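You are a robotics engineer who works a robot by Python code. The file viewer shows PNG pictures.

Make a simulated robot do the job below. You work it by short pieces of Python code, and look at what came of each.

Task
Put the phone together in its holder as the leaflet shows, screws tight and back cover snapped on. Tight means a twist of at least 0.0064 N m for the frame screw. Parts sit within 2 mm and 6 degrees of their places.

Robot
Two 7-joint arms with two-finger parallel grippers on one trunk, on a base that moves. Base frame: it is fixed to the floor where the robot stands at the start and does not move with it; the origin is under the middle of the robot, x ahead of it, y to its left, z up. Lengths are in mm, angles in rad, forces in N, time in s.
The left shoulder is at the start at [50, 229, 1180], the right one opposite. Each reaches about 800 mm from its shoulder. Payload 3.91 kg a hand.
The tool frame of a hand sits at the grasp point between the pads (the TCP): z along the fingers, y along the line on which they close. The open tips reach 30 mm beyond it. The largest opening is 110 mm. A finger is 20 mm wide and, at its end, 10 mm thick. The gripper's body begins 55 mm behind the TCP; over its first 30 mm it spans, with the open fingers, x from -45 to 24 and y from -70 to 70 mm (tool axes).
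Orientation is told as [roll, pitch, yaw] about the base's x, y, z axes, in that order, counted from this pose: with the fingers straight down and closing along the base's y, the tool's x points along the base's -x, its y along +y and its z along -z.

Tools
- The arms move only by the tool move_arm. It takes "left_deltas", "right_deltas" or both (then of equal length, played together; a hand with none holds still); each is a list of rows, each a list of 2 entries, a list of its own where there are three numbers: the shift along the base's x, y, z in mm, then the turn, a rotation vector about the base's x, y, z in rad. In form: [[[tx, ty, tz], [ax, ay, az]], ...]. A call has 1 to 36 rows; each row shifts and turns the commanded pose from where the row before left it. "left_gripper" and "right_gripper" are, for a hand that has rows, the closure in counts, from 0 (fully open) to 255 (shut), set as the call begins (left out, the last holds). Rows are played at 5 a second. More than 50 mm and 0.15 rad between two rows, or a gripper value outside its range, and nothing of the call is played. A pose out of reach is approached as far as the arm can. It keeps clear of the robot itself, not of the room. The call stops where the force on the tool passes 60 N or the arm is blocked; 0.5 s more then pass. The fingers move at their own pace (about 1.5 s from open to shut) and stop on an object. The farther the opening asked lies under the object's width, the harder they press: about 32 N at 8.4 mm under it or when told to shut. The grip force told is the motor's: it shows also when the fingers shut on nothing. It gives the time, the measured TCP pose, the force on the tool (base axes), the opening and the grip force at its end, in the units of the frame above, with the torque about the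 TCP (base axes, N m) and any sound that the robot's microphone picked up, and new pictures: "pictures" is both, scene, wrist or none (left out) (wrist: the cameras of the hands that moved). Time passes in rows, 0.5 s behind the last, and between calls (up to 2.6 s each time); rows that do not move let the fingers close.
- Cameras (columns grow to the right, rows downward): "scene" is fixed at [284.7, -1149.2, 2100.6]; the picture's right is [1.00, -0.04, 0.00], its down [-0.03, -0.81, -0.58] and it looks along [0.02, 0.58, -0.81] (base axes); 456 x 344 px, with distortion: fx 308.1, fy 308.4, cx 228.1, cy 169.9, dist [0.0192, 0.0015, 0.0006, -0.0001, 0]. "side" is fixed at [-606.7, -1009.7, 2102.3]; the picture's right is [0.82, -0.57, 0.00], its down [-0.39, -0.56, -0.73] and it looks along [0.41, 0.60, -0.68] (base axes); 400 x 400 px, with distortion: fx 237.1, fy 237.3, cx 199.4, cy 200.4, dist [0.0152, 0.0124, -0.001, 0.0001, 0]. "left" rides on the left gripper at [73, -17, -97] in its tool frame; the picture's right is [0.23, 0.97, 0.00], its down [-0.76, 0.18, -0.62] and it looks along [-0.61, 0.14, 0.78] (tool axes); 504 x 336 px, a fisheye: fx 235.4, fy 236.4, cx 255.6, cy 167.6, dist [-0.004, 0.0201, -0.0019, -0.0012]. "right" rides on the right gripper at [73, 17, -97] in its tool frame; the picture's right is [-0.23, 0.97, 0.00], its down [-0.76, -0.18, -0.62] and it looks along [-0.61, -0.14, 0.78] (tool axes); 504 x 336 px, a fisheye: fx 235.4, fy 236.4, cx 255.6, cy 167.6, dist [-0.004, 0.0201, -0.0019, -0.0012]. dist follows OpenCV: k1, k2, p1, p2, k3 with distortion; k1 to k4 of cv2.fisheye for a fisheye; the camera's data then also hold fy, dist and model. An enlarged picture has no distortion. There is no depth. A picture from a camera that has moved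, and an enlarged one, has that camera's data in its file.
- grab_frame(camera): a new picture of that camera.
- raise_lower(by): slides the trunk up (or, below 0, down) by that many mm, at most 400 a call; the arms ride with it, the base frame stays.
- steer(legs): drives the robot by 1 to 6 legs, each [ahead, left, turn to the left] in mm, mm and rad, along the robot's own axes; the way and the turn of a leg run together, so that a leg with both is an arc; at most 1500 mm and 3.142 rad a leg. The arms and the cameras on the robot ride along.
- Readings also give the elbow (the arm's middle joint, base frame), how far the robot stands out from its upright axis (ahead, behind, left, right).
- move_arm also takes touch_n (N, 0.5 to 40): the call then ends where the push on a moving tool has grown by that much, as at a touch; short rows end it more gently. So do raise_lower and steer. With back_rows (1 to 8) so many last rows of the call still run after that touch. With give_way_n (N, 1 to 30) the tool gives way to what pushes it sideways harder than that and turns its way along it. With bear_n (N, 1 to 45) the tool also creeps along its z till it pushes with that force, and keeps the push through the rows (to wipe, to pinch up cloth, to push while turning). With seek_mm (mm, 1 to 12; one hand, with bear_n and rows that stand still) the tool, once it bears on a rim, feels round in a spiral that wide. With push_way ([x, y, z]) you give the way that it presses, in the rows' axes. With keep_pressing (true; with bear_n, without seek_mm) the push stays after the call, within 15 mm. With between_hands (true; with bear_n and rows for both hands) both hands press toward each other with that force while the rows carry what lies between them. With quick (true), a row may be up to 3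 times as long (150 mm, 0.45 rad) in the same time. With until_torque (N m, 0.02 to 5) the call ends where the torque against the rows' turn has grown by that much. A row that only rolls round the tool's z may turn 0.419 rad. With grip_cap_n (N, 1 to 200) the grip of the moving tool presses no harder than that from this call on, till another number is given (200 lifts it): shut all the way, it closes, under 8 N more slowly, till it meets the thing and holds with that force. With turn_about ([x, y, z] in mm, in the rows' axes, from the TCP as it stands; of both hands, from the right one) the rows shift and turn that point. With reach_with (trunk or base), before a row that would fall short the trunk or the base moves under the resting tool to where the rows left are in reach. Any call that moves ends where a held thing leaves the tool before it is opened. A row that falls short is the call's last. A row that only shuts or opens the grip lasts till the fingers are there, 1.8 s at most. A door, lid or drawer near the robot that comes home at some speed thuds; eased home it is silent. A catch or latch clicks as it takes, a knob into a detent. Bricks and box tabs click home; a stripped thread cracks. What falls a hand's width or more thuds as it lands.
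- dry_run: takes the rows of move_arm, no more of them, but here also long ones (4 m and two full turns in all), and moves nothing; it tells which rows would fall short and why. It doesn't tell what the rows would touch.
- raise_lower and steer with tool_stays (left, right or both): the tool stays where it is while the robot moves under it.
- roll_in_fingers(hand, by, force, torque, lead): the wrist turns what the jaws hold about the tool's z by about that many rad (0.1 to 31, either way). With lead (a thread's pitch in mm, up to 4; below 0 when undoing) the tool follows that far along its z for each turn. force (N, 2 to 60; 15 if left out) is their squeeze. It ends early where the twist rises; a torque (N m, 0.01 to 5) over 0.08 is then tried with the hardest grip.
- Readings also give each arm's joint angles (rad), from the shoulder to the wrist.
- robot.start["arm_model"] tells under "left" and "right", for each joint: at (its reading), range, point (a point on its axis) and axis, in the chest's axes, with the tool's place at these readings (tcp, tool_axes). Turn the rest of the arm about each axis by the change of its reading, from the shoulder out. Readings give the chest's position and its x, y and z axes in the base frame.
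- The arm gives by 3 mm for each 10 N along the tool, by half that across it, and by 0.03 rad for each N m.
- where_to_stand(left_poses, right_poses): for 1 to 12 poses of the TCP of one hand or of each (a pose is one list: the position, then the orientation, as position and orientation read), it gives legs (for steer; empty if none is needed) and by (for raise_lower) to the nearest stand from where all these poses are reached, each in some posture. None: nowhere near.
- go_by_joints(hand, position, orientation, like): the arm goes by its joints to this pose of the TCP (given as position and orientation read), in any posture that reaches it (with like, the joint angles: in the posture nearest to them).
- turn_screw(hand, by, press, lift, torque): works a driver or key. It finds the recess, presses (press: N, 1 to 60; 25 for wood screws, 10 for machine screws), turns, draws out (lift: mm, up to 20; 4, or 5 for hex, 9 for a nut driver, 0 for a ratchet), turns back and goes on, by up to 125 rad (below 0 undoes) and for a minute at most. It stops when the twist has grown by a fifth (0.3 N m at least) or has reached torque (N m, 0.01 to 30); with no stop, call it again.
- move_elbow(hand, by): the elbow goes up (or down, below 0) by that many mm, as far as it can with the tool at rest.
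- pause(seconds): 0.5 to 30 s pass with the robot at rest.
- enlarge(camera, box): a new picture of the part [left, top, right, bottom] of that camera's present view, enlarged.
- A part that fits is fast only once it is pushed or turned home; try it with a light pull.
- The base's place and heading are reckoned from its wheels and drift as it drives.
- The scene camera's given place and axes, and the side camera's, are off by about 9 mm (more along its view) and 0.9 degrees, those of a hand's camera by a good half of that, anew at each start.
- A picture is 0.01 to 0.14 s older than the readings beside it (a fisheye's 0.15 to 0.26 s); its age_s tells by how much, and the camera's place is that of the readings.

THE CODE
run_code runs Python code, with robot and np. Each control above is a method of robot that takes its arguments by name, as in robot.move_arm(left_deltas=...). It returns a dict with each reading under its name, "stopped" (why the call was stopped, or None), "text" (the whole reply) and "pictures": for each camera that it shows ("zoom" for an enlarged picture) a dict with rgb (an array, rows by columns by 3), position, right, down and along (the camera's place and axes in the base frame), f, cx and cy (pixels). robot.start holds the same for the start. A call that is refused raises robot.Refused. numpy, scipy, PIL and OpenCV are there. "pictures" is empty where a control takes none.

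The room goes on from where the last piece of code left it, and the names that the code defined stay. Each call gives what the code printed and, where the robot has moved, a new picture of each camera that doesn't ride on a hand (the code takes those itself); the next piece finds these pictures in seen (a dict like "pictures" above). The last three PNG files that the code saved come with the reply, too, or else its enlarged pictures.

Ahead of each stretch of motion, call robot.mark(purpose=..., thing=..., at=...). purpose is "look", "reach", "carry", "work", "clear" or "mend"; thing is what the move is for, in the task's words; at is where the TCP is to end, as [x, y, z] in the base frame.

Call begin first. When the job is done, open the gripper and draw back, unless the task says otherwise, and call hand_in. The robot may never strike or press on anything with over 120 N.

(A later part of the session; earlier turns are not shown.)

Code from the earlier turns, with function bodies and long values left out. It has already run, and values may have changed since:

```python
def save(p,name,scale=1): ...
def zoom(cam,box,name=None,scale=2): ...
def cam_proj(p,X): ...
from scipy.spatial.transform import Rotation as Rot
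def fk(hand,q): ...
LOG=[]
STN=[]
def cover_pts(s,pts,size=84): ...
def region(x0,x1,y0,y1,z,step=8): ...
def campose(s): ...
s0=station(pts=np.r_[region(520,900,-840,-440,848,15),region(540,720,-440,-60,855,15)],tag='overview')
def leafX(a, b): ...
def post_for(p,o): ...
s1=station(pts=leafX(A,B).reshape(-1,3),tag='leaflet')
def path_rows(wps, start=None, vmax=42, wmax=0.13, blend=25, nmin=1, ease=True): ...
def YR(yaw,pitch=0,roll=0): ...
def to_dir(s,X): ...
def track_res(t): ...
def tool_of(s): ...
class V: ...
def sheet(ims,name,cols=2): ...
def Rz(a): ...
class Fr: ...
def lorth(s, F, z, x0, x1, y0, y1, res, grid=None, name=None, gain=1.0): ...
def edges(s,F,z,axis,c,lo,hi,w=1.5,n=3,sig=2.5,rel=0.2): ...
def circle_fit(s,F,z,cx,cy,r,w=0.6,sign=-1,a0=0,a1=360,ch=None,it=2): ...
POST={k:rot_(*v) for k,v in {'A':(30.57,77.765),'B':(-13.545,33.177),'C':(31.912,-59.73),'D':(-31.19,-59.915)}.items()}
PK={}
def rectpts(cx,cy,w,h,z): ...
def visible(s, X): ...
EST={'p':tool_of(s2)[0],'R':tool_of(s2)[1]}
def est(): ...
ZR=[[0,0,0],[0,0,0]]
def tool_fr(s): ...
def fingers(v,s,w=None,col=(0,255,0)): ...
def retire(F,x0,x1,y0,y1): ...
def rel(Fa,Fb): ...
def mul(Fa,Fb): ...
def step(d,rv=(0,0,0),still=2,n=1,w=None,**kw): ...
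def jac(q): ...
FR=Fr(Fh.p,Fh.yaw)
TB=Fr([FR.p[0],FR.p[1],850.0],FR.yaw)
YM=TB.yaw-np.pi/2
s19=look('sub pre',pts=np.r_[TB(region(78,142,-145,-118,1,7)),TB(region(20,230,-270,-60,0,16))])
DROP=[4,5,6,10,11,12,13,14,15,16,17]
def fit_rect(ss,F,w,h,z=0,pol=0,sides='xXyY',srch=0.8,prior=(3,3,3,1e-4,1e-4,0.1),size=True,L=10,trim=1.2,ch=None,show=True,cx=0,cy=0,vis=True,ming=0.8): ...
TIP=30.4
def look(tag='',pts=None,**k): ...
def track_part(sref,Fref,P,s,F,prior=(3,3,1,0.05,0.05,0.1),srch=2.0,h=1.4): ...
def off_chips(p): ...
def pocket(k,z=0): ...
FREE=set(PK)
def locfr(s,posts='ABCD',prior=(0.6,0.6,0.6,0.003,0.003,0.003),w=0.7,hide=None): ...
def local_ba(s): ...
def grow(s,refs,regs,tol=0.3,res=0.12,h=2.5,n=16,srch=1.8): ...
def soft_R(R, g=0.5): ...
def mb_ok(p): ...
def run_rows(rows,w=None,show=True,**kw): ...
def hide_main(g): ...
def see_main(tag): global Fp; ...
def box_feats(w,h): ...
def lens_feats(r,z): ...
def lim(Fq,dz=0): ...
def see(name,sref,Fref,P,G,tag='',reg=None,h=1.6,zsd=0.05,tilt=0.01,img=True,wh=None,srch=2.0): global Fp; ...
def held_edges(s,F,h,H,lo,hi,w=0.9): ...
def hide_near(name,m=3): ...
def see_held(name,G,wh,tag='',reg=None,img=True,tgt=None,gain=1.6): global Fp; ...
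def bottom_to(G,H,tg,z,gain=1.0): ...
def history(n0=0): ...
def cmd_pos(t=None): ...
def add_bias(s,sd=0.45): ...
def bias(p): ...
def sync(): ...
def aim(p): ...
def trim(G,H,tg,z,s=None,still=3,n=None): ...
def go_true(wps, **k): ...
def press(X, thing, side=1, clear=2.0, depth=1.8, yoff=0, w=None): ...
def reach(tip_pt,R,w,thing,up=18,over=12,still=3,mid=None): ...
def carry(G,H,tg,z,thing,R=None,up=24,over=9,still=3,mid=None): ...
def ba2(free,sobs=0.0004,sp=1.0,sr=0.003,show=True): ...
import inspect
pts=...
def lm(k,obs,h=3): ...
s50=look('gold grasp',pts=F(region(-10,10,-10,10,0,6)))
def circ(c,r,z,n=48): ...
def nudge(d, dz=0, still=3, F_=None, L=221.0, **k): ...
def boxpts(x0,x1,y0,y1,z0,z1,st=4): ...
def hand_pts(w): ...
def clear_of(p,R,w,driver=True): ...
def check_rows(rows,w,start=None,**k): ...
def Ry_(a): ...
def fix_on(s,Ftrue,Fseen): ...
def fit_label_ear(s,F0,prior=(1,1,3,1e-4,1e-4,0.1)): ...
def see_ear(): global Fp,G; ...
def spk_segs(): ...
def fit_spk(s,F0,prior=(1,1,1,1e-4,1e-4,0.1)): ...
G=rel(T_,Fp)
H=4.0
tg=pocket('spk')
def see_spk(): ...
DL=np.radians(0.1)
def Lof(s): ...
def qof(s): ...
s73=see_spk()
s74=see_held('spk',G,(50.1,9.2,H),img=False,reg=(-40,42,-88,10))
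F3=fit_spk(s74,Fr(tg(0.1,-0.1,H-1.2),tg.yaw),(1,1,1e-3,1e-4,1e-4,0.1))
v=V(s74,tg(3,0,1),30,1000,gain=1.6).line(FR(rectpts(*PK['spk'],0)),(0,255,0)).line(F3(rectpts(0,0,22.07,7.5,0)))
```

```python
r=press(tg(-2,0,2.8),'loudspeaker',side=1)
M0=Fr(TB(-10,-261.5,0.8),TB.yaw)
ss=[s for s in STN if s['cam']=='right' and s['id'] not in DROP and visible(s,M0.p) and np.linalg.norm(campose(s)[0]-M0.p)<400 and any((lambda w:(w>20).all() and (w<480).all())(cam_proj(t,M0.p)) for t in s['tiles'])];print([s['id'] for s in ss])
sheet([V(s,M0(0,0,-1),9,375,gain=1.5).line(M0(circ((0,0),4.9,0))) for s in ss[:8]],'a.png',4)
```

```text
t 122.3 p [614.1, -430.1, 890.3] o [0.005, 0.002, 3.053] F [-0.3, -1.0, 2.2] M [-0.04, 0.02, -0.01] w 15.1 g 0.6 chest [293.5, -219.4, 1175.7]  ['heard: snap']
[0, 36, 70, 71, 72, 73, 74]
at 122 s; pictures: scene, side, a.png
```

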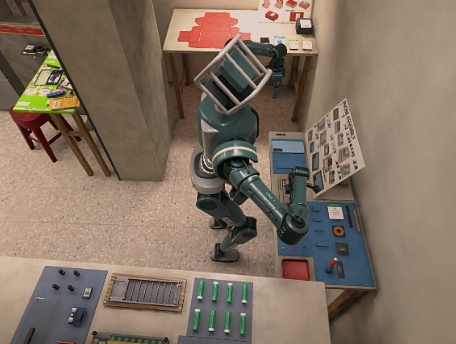

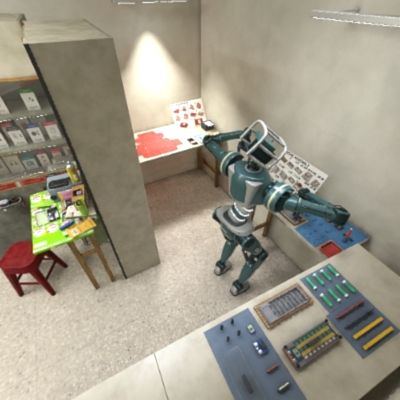

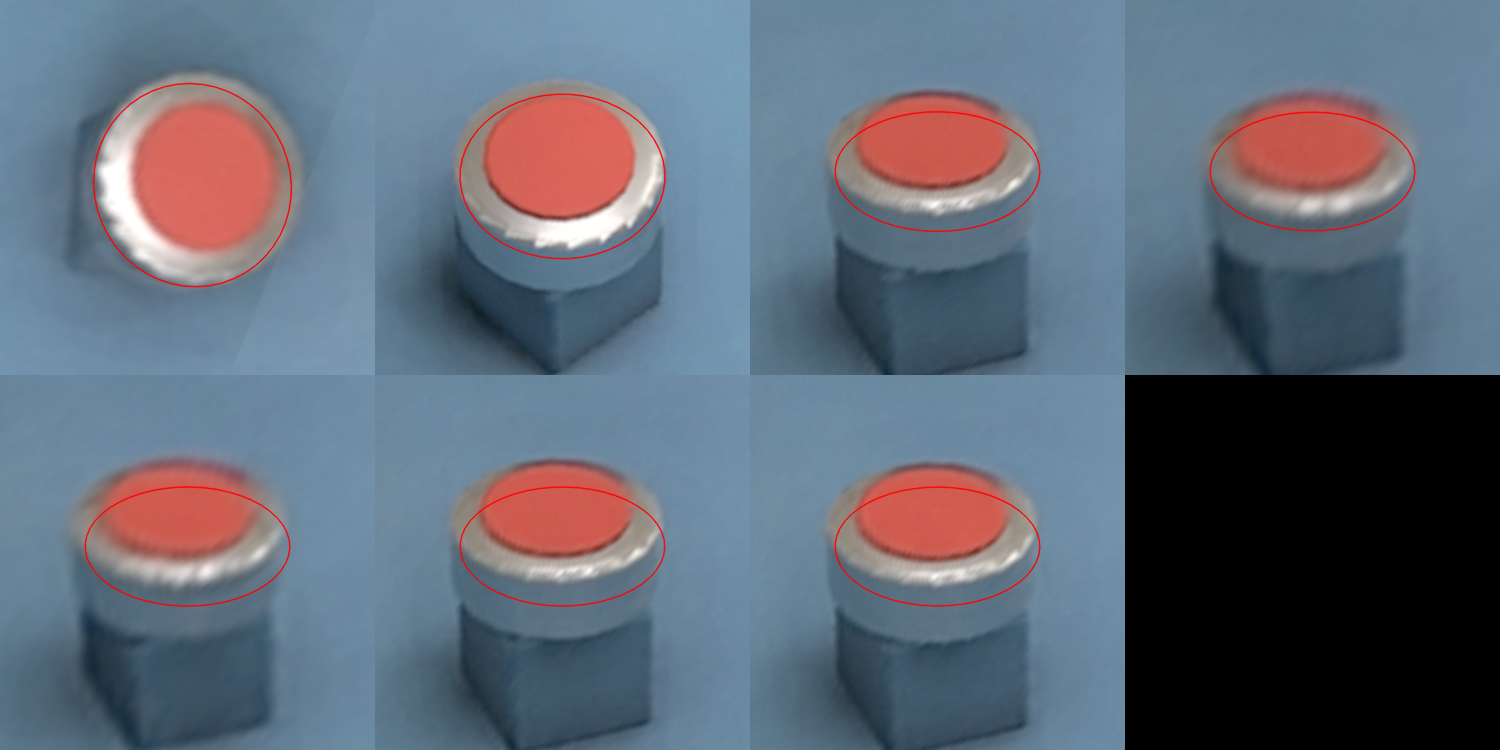

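```python
FREE.discard('spk');sync()
def disc_dir(s,F,r=3.55,ch=(1,-0.5,-0.5),sign=-1,w=1.3,**k):
    c=circle_fit(s,F,0,0,0,r,w=w,ch=ch,sign=sign,**k);c=circle_fit(s,F,0,c[0],c[1],c[2],w=0.3,ch=ch,sign=sign,it=1,**k);return c,to_dir(s,F(c[0],c[1],0))
M0=Fr(TB(-9.7,-261.7,2.0),TB.yaw);t={}
for i in(0,36,70,74):
    c,d=disc_dir(STN[i],M0);print(i,c);t[i]=d
X,e=track_res({i:t[i] for i in(0,36)});print(TB.inv(X),e);X,e=track_res(t);print(TB.inv(X),e)
F=Fr(track_res({i:t[i] for i in(0,36)})[0],TB.yaw)
r=reach(F(0,-2.5,-2.1),YR(YM),16.5,'vibration motor')
s75=look('motor grasp',pts=F(region(-8,8,-8,8,0,6)))
cover_pts(s75,[TB(*p)+o for p in pts.values() for o in([6,6,0],[-6,6,0],[6,-6,0],[-6,-6,0])])
print('tips',F.inv(tool_fr(s75)(0,0,TIP)).round(2),disc_dir(s75,F)[0])
v=V(s75,F(0,0,-2),13,800,gain=1.5).line(F(circ((0,0),3.55,0))).line(F(circ((0,0),4.9,-3.7)),(0,255,255))
sheet([v],'a.png')
```

```text
0 [-0.041  0.098  3.623  0.064]
36 [-0.356 -0.062  3.616  0.02 ]
70 [-0.345 -0.613  3.705  0.075]
74 [-0.442 -0.83   3.673  0.048]
[  -9.816 -261.481    2.488] 0.00299899226541066
[  -9.764 -261.447    2.684] 0.10536357281298983
t 126.4 p [585.7, -641.7, 881.2] o [0.003, 0.003, -1.659] F [-0.3, 0.3, -0.2] M [-0.01, 0.0, -0.01] w 16.2 g 0.0 chest [294.4, -219.6, 1178.3]  
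st 75 lm 7/8 inl 7 med 0.55 e [ 0.88 -1.5  -0.03 -0.66 -2.84  0.79] sd [0.08 0.1  0.17 2.87 1.19 0.43] 
   tool [ 586.35 -644.23  880.6 ] [ 0.005  0.003 -1.658]
   vs expected [ 0.53  1.25 -0.5   2.47 -5.32 -0.94]
tips [ 0.58 -1.12 -2.6 ] [-0.066  0.059  3.597  0.018]
at 126 s; pictures: scene, side, a.png
```

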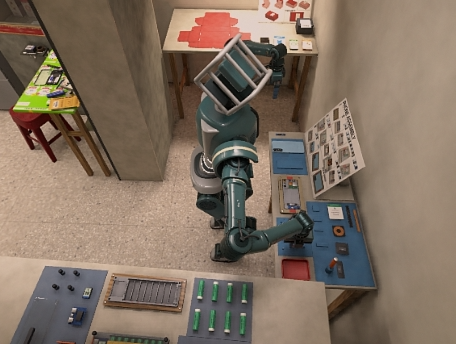

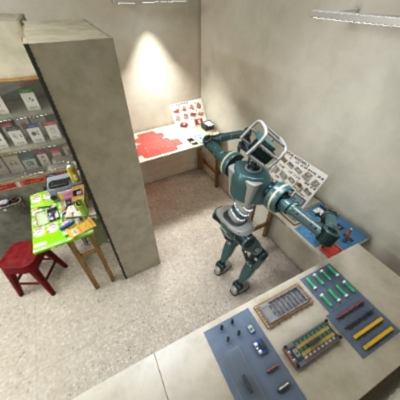

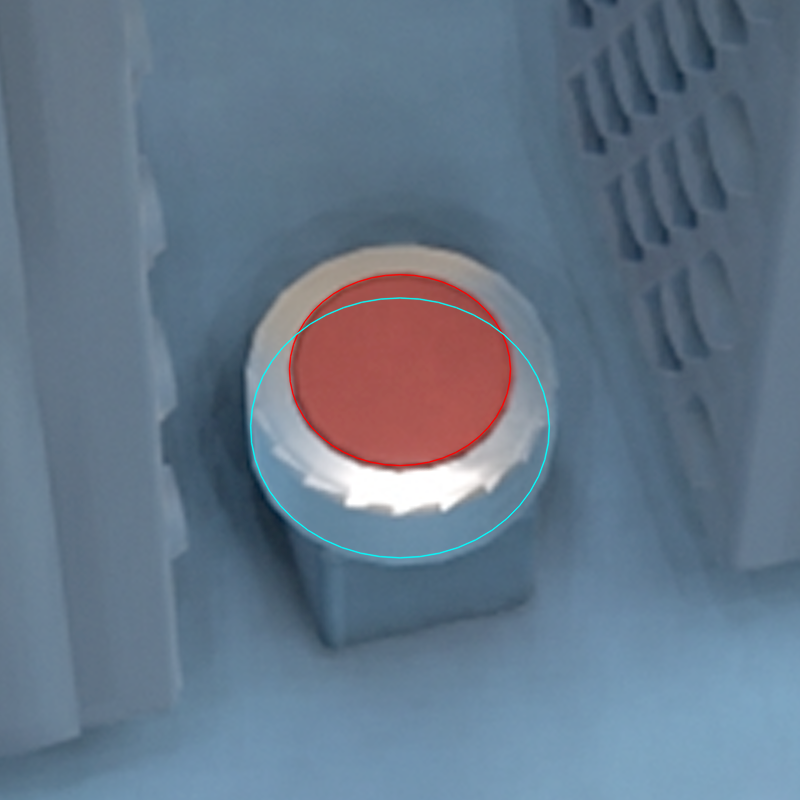

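```python
add_bias(s75);retire(F,-7,7,-7,7)
r=step([-0.6,-1.7,0.0],still=0)
r=run_rows([ZR]*2,w=8.1)
s76=look('motor gripped',pts=F(region(-8,8,-8,8,0,6)))
T_=tool_fr(s76);print('tips',F.inv(T_(0,0,TIP)).round(2))
def motor_fit(s,F0):
    c=circle_fit(s,F0,0,0,0,3.6,w=0.9,ch=(1,-0.5,-0.5),sign=-1,a0=75,a1=285);c=circle_fit(s,F0,0,c[0],c[1],c[2],w=0.25,ch=(1,-0.5,-0.5),sign=-1,a0=80,a1=280,it=1);print('  disc',c)
    return Fr(F0(c[0],c[1],0),R=F0.R)
G=rel(T_,F);G.p[1]=-0.1;Fp=motor_fit(s76,mul(T_,G));print(rel(T_,Fp).p)
v=V(s76,F(0,0,-2),11,800,gain=1.5).line(Fp(circ((0,0),3.6,0))).line(Fp(circ((0,0),5.0,-4)),(0,255,255))
sheet([v],'a.png')
```

```text
t 126.9 p [586.1, -644.0, 882.0] o [0.003, 0.003, -1.66] F [-0.1, 0.9, 0.2] M [0.02, 0.01, -0.01] w 16.2 g 0.0 chest [294.4, -219.6, 1178.3]  
t 127.7 p [586.5, -643.0, 881.4] o [0.003, 0.003, -1.66] F [-0.5, -0.4, 1.1] M [0.0, 0.0, 0.0] w 9.5 g 4.1 chest [294.4, -219.6, 1178.3]  
st 76 lm 8/9 inl 8 med 0.60 e [ 1.63 -1.88 -0.82 -2.72 -0.81  1.99] sd [0.06 0.07 0.1  2.17 0.78 0.41] 
   tool [ 585.73 -646.31  879.75] [ 0.005  0.003 -1.658]
   vs expected [-0.02 -0.38 -0.85 -0.31  0.39 -0.62]
tips [ 0.13 -3.25 -3.44]
  disc [ 0.013 -0.235  3.632  0.023]
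[ 3.026 -0.087 26.964]
at 128 s; pictures: scene, side, a.png
```

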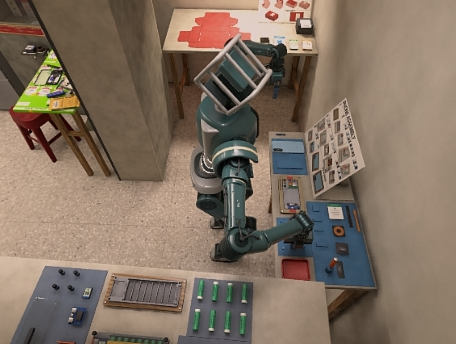

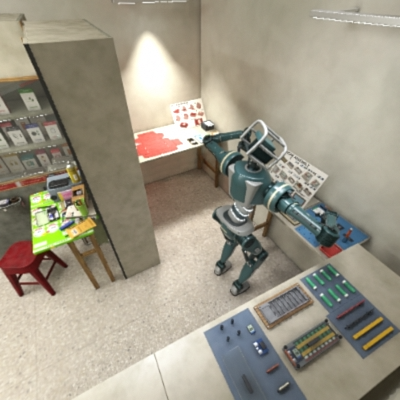

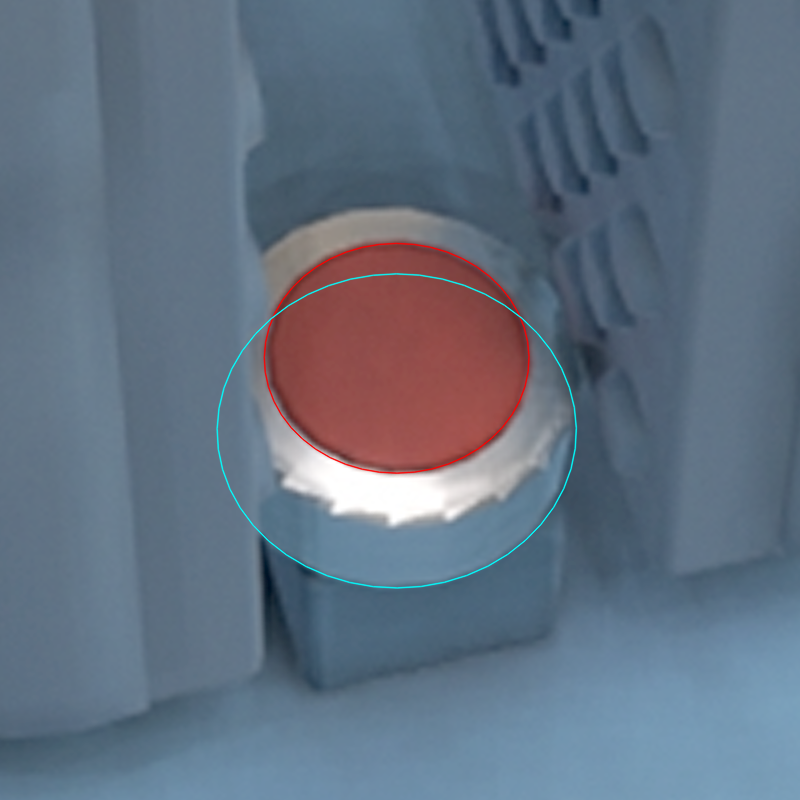

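```python
G=rel(T_,Fp);H=4.0;add_bias(s76);sync();tg=pocket('motor')
r=carry(G,H,tg,2.5,'vibration motor')
def see_motor():
    s=see_held('motor',G,(10,10,H),img=False,reg=(-40,42,-88,10));T_=tool_fr(s)
    F3=motor_fit(s,mul(T_,G));print('disc',tg.inv(F3(0,0,-H)).round(2),'G',rel(T_,F3).p.round(2))
    v=V(s,tg(0,0,1),16,800,gain=1.6).line(FR(rectpts(*PK['motor'],0)),(0,255,0)).line(F3(circ((0,0),4.9,-H)),(0,255,255)).line(F3(circ((0,0),3.6,0))).line(FR(circ(POST['D'],2.77,3.5)))
    sheet([v],'b.png');return s
s77=see_motor();add_bias(s77)
```

```text
t 130.6 p [585.7, -454.7, 890.7] o [0.003, 0.003, -1.66] F [0.1, -0.1, -0.4] M [0.0, 0.01, 0.03] w 9.5 g 4.1 chest [295.2, -219.1, 1181.3]  
st 77 lm 13/20 inl 12 med 0.88 e [ 0.18 -0.88 -1.59  3.66 -6.08  3.03] sd [0.1  0.25 0.4  1.27 1.54 0.7 ] 
   tool [ 584.72 -457.01  889.08] [ 0.009  0.009 -1.657]
   vs expected [ 1.6  -0.16 -0.92  6.33 -4.71  0.95]
  n 12 1 med res 0.018 out 0 sd [0.03 0.04 0.09] [1.2 1.2 0.8] dsize []
  frame fix Fr([-0.2  -0.42 -0.46], yaw 0.0008, up [-0. -0.])
PART vs place Fr([1.86 0.6  6.08], yaw -0.0002, up [-0.004 -0.006]) bottom [1.87 0.63 2.08] tips [ 1.97 -2.4   2.62]
  disc [ 0.056 -0.02   3.638  0.022]
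disc [1.93 0.61 2.08] G [ 3.01 -0.03 26.96]
at 131 s; pictures: scene, side, t.png, b.png
```

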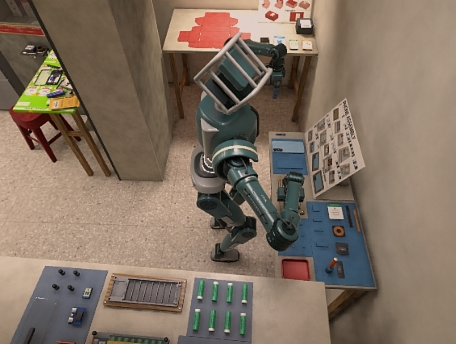

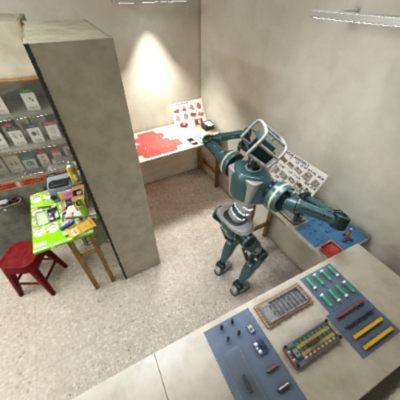

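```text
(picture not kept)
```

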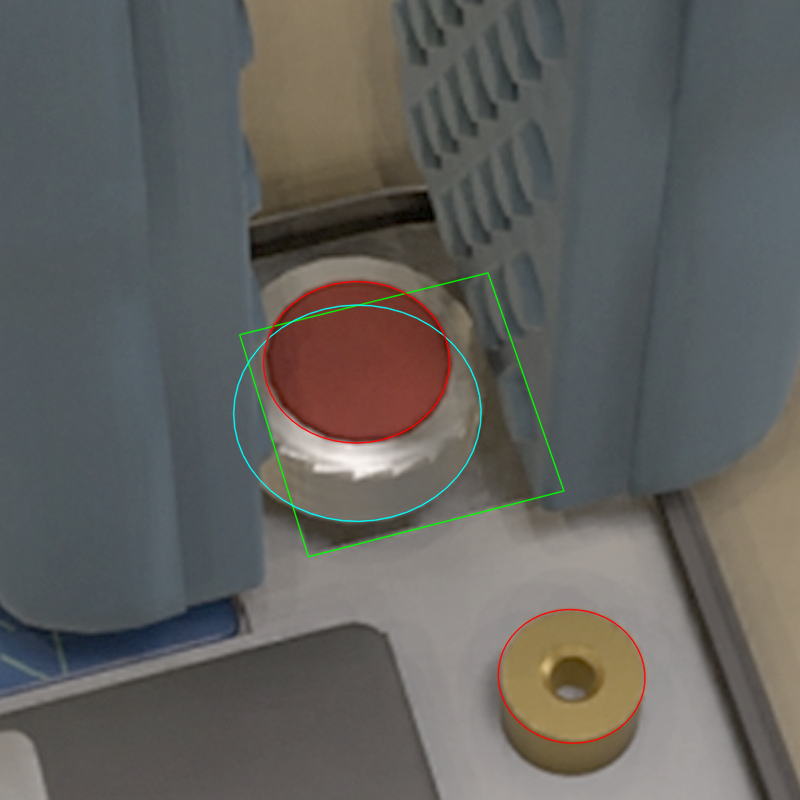

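```python
r=step([-1.97,-0.5,-1.5],still=3)
s78=see_motor();add_bias(s78)
```

```text
t 131.5 p [583.2, -457.1, 889.7] o [0.003, 0.003, -1.66] F [0.1, -1.2, 0.4] M [0.01, -0.05, -0.04] w 9.5 g 3.9 chest [295.2, -219.1, 1181.3]  
st 78 lm 11/17 inl 10 med 0.67 e [ 0.52 -0.75 -0.58  2.55 -5.08  0.86] sd [0.12 0.32 0.52 1.87 1.97 0.75] 
   tool [ 582.75 -457.53  887.62] [ 0.007  0.007 -1.658]
   vs expected [-0.18 -0.46 -0.44 -1.99  2.42  0.55]
  n 12 2 med res 0.017 out 0 sd [0.03 0.04 0.08] [1.1 1.1 0.7] dsize []
  frame fix Fr([-0.2  -0.16 -0.25], yaw 0.0004, up [-0.  0.])
PART vs place Fr([-0.08 -0.43  4.38], yaw 0.0000, up [-0.002 -0.004]) bottom [-0.08 -0.41  0.38] tips [ 0.02 -3.43  0.92]
  disc [ 0.065 -0.023  3.645  0.024]
disc [-0.01 -0.43  0.38] G [ 3.   -0.02 26.96]
at 132 s; pictures: scene, side, t.png, b.png
```

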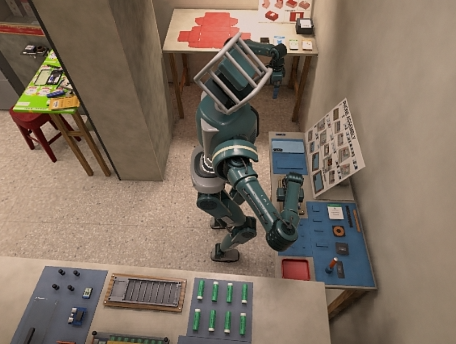

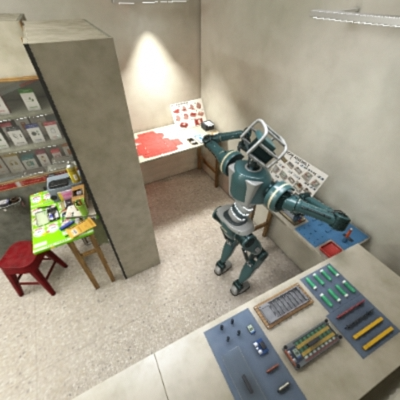

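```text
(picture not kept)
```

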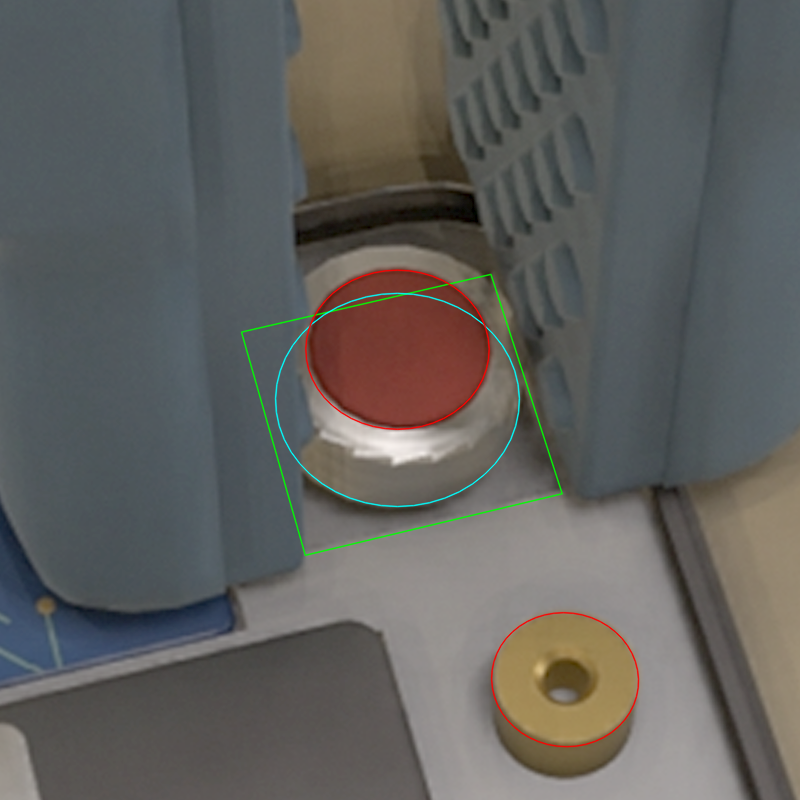

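```python
robot.mark(purpose='clear',thing='vibration motor',at=EST['p'].round(1).tolist())
r=run_rows([ZR]*2,w=15)
s79=see_held('motor',G,(10,10,H),img=False,reg=(-40,42,-88,10))
F3=motor_fit(s79,Fr(tg(0,-0.2,H-1.2),tg.yaw));print(rel(tg,F3))
v=V(s79,tg(0,0,1),12,800,gain=1.6).line(FR(rectpts(*PK['motor'],0)),(0,255,0)).line(F3(circ((0,0),3.6,0)))
sheet([v],'b.png')
```

```text
t 132.7 p [583.2, -457.1, 889.7] o [0.003, 0.003, -1.66] F [0.3, 1.0, -0.2] M [0.01, 0.0, -0.04] w 15.6 g 0.0 chest [295.2, -219.1, 1181.3]  
st 79 lm 11/17 inl 10 med 0.63 e [ 0.58 -0.84 -0.59  2.55 -5.09  0.74] sd [0.12 0.32 0.52 1.82 1.93 0.74] 
   tool [ 582.82 -457.61  887.61] [ 0.007  0.007 -1.658]
   vs expected [-0.12 -0.24 -0.26 -0.11 -0.03  0.16]
  n 12 2 med res 0.017 out 0 sd [0.03 0.04 0.08] [1.1 1.1 0.7] dsize []
  frame fix Fr([-0.14 -0.17 -0.25], yaw 0.0003, up [-0.  0.])
PART vs place Fr([-0.07 -0.5   4.36], yaw -0.0001, up [-0.002 -0.004]) bottom [-0.06 -0.48  0.36] tips [ 0.04 -3.5   0.91]
  disc [-0.134 -0.01   3.606  0.013]
Fr([-0.13 -0.21  2.8 ], yaw 0.0000, up [0. 0.])
at 133 s; pictures: scene, side, t.png, b.png
```

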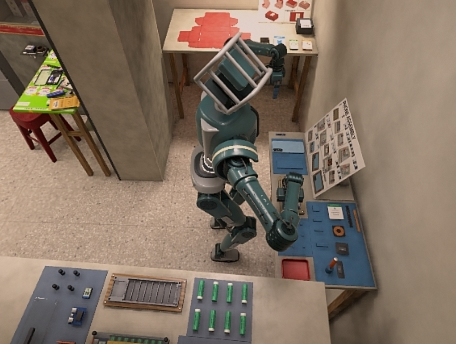

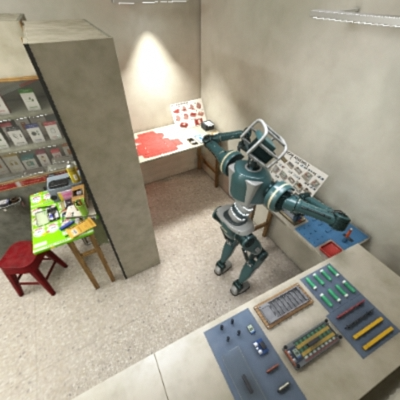

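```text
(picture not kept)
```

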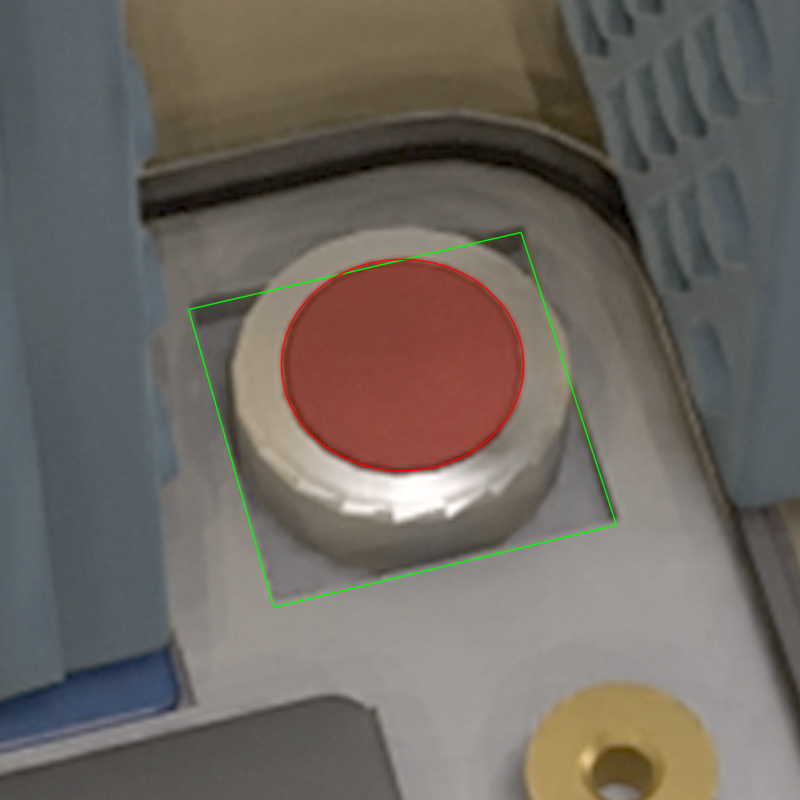

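```python
r=press(tg(0,0,2.8),'vibration motor',side=1,yoff=3.2)
lorth(s0,TB,2.9,140,330,-200,-20,0.16,grid=20,name='a.png',gain=1.3)
B0=Fr(TB(197,-85,3.1),TB.yaw)
sheet([V(s,B0(0,0,-2),(62,50),750,gain=1.4) for s in (s19,s50,s1,STN[22])],'b.png')
```

```text
t 133.8 p [570.9, -453.7, 891.1] o [0.004, 0.003, -1.66] F [-0.7, 0.3, 4.2] M [-0.02, -0.05, 0.01] w 15.6 g 0.2 chest [295.0, -218.9, 1181.4]  ['heard: snap']
at 134 s; pictures: scene, side, a.png, b.png
```

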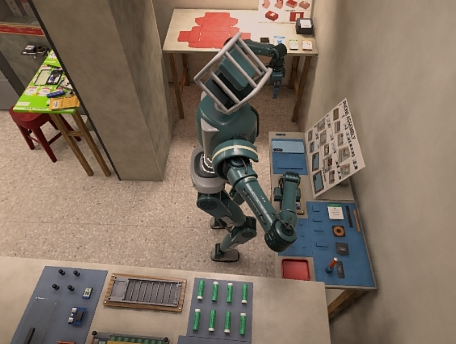

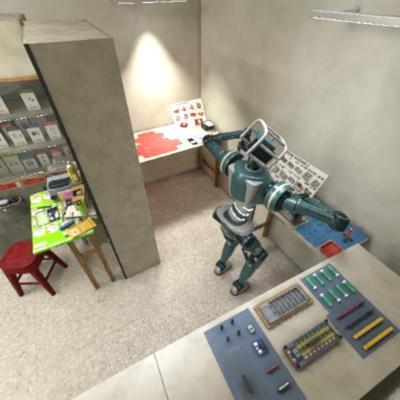

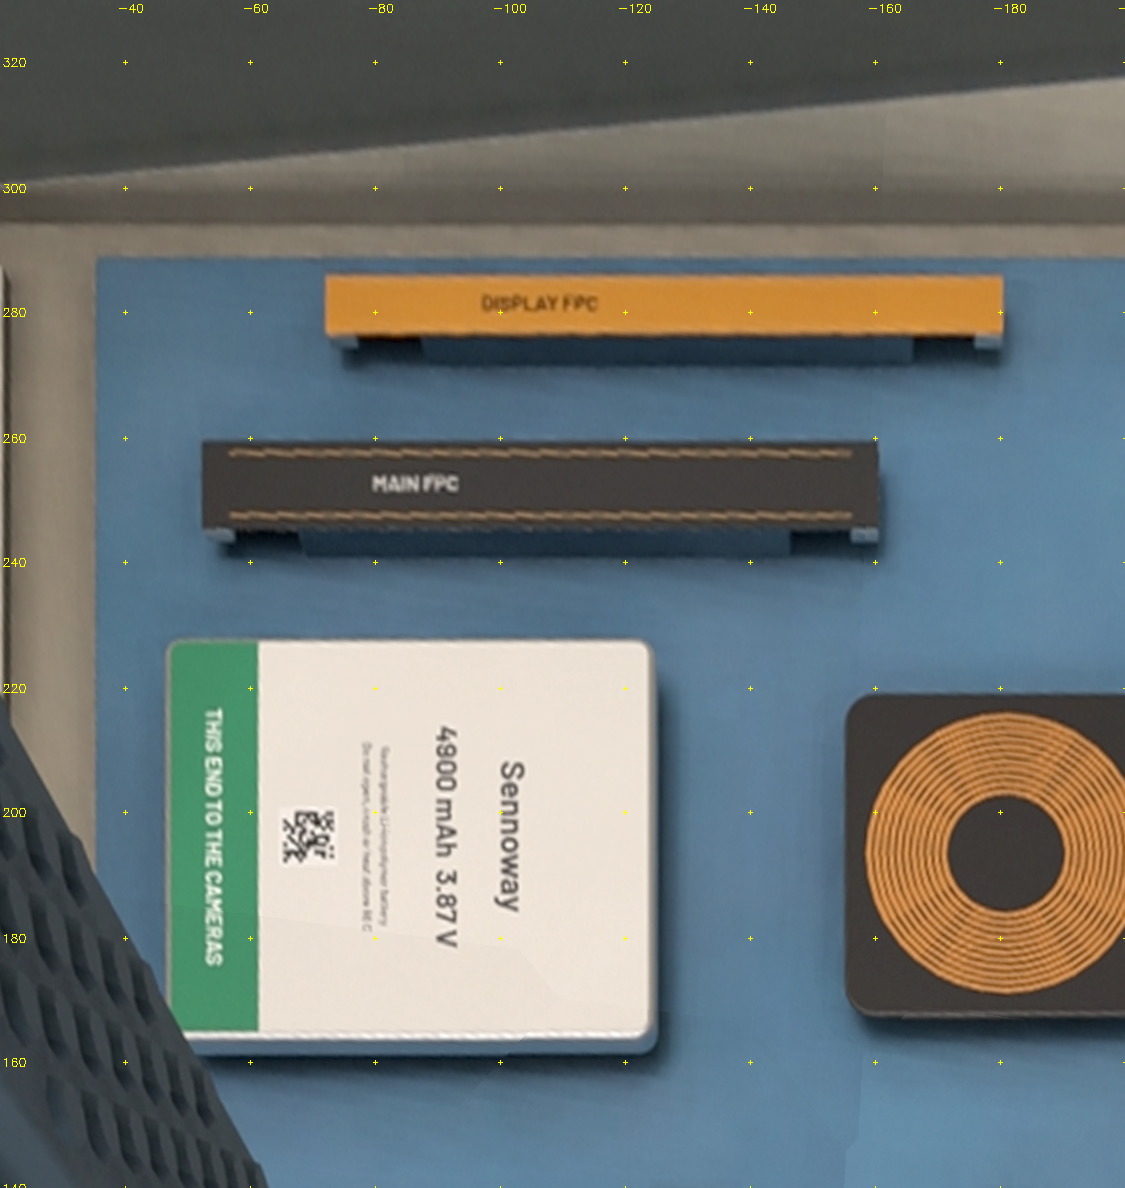

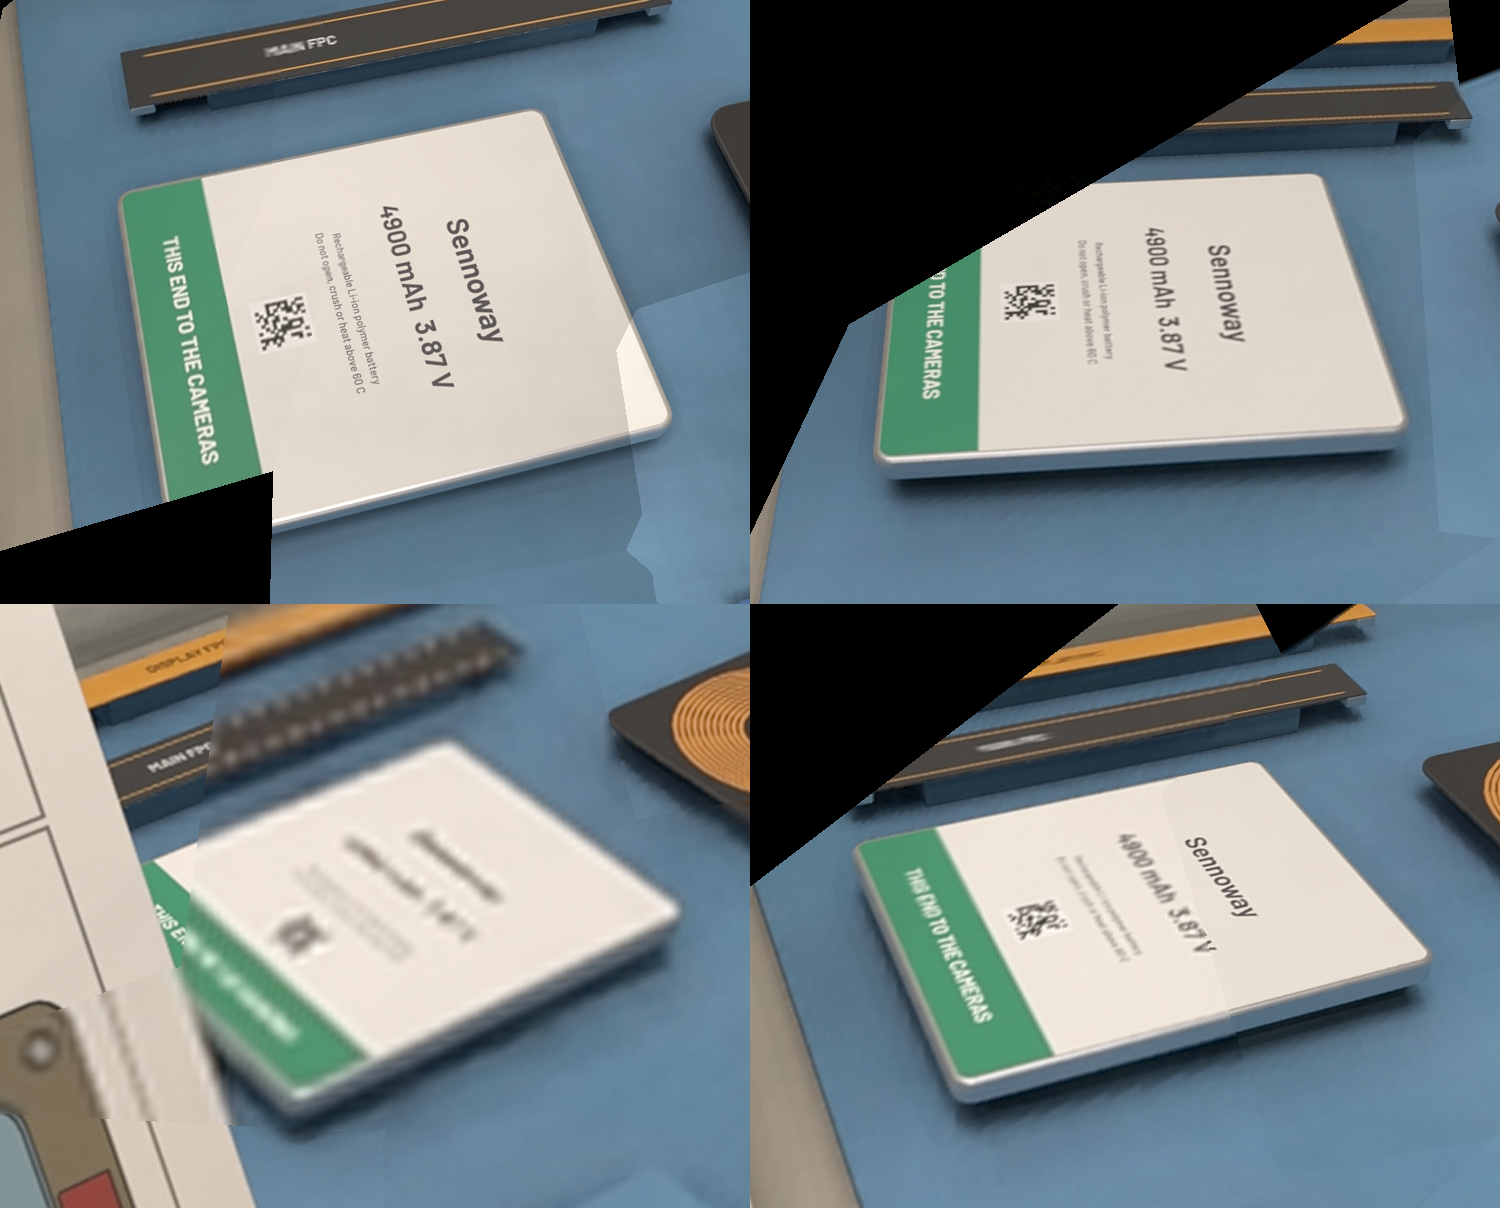

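```python
FREE.discard('motor');sync()
B0=Fr(TB(196,-85.7,3.2),TB.yaw)
Fb,w_,h_=fit_rect([s19,STN[20],s0,s50,STN[22]],B0,62.6,76.6,prior=(3,3,3,1e-4,1e-4,0.1),srch=1.0,trim=3,L=12);print(TB.inv(Fb.p),Fb.yaw-TB.yaw,w_,h_)
RQ=YR(TB.yaw+np.pi/2);pB=Fb(0,-3,-2.8)-RQ@[0,0,TIP];print(clear_of(pB,RQ,72))
def turn_wps(p0,R0,p1,dyaw,n=3,tilt=None): return [(p0+(p1-p0)*k/n,Rz(dyaw*k/n)@R0) for k in range(1,n)]
c=est();a=c[0]+[0,0,22];b=pB+[0,0,24];m=TB(60,-130,62)
wps=[(a,c[1]),((a+m)/2+[0,0,4],Rz(-0.8)@c[1]),(m,Rz(-1.6)@c[1]),((m+b)/2+[0,0,3],Rz(-2.4)@c[1]),(b,RQ),(pB+[0,0,12],RQ)]
rows=path_rows(wps,start=c,blend=20);check_rows(rows,72);print(robot.dry_run(right_deltas=rows)['text'])
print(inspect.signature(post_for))
v=V(s19,TB(200,-30,60),(140,100),900,gain=1.3);v.line(leafX([410,410],[0,330]),closed=False)
v2=V(s0,TB(200,-30,60),(140,100),900,gain=1.3);v2.line(leafX([410,410],[0,330]),closed=False)
sheet([v,v2],'a.png',1)
z=zoom('scene',[300,150,380,230],'b.png',2)
```

```text
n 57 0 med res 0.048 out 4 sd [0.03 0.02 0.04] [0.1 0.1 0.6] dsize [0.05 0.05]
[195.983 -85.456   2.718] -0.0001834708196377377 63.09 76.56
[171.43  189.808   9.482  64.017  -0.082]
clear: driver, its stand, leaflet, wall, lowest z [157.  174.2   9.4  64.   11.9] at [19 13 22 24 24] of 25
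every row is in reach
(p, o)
at 134 s; pictures: scene, side, a.png, b.png
```

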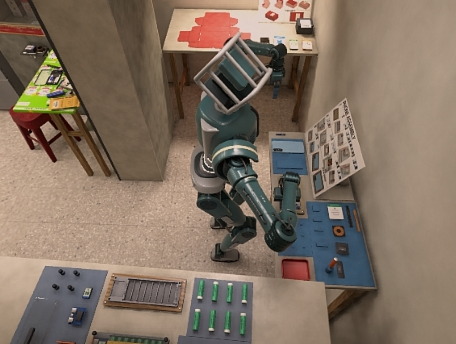

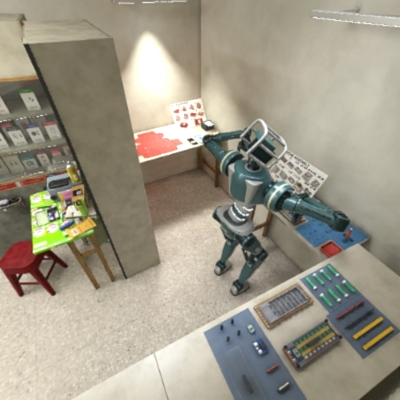

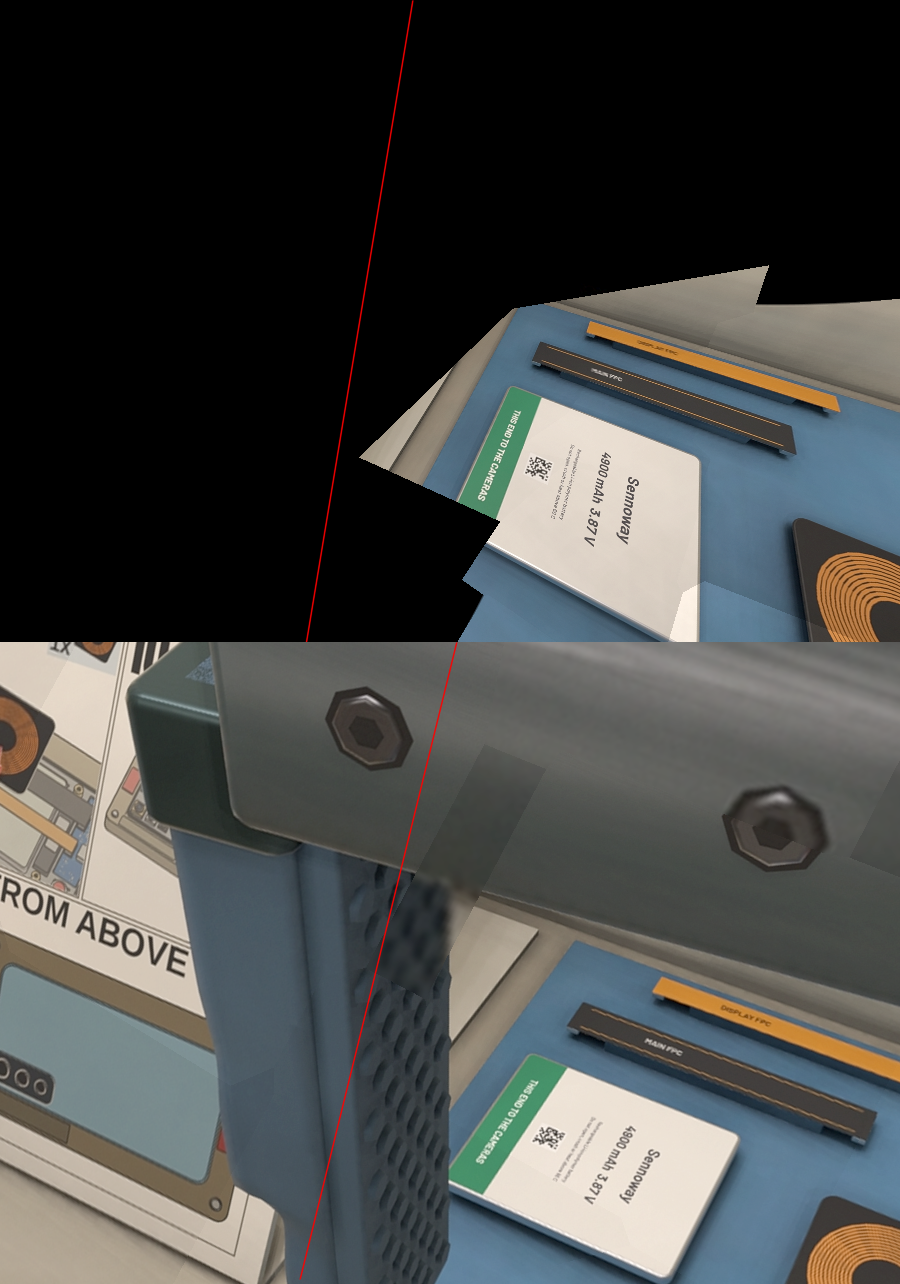

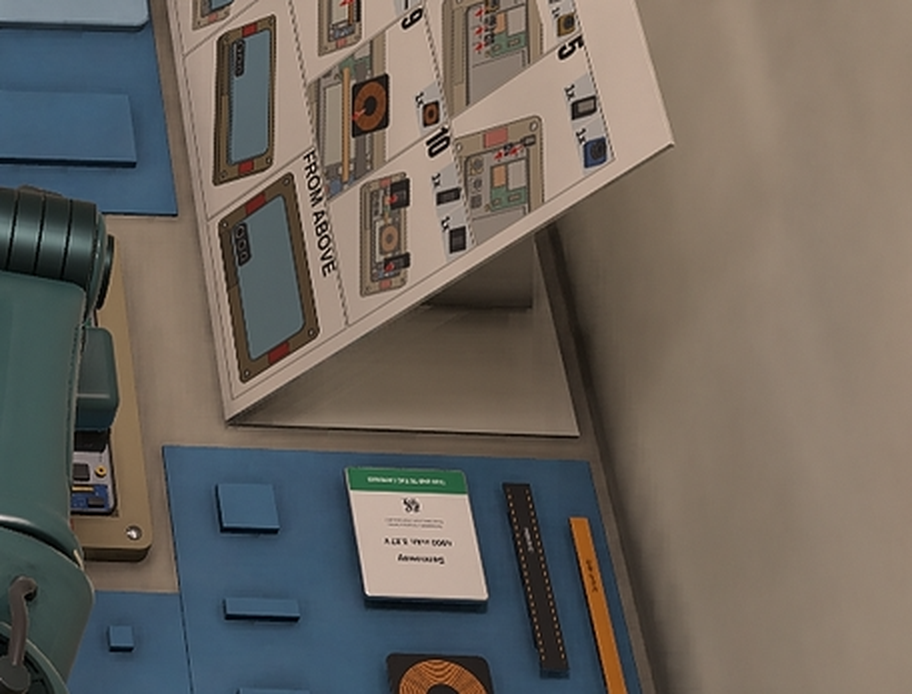

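```python
robot.mark(purpose='reach',thing='battery',at=pB.round(1).tolist())
r=go_true(wps,tail=(pB+[0,0,0.8],[0.45,0.35,0.2]),still=3,w=72,blend=20)
s80=look('batt grasp',pts=Fb(region(-36,36,-42,42,0,8)))
cover_pts(s80,TB(region(245,300,-185,-45,-3,8)));cover_pts(s80,TB(region(165,228,-210,-150,-1,10)))
T_=tool_fr(s80);print('tips',Fb.inv(T_(0,0,TIP)).round(2),'R err',(Rot.from_matrix(T_.R@RQ.T).as_rotvec()*1e3).round(1))
v=V(s80,Fb(0,0,-1),50,1000,gain=1.3).line(Fb(rectpts(0,0,63.09,76.56,0))).line(Fb(rectpts(0,0,64.4,78.3,-4.7)),(0,255,255));fingers(v,s80)
sheet([v],'a.png');save(s80['full'],'b.png',2)
```

```text
t 140.2 p [805.2, -488.3, 882.9] o [-0.005, -0.006, 1.492] F [-1.0, 0.4, 0.2] M [-0.02, -0.01, -0.02] w 71.7 g 0.1 chest [295.2, -219.1, 1181.1]  
st 80 lm 8/32 inl 7 med 1.31 e [ 4.85  0.13 -1.4  -2.73  4.17 -1.05] sd [0.08 0.1  0.09 2.84 0.93 0.56] 
   tool [ 807.22 -488.05  881.56] [ 0.002 -0.003  1.489]
   vs expected [1.31 0.2  0.14 2.73 1.95 4.29]
tips [ 1.22 -2.61 -1.86] R err [2.7 2.  4.3]
at 140 s; pictures: scene, side, a.png, b.png
```

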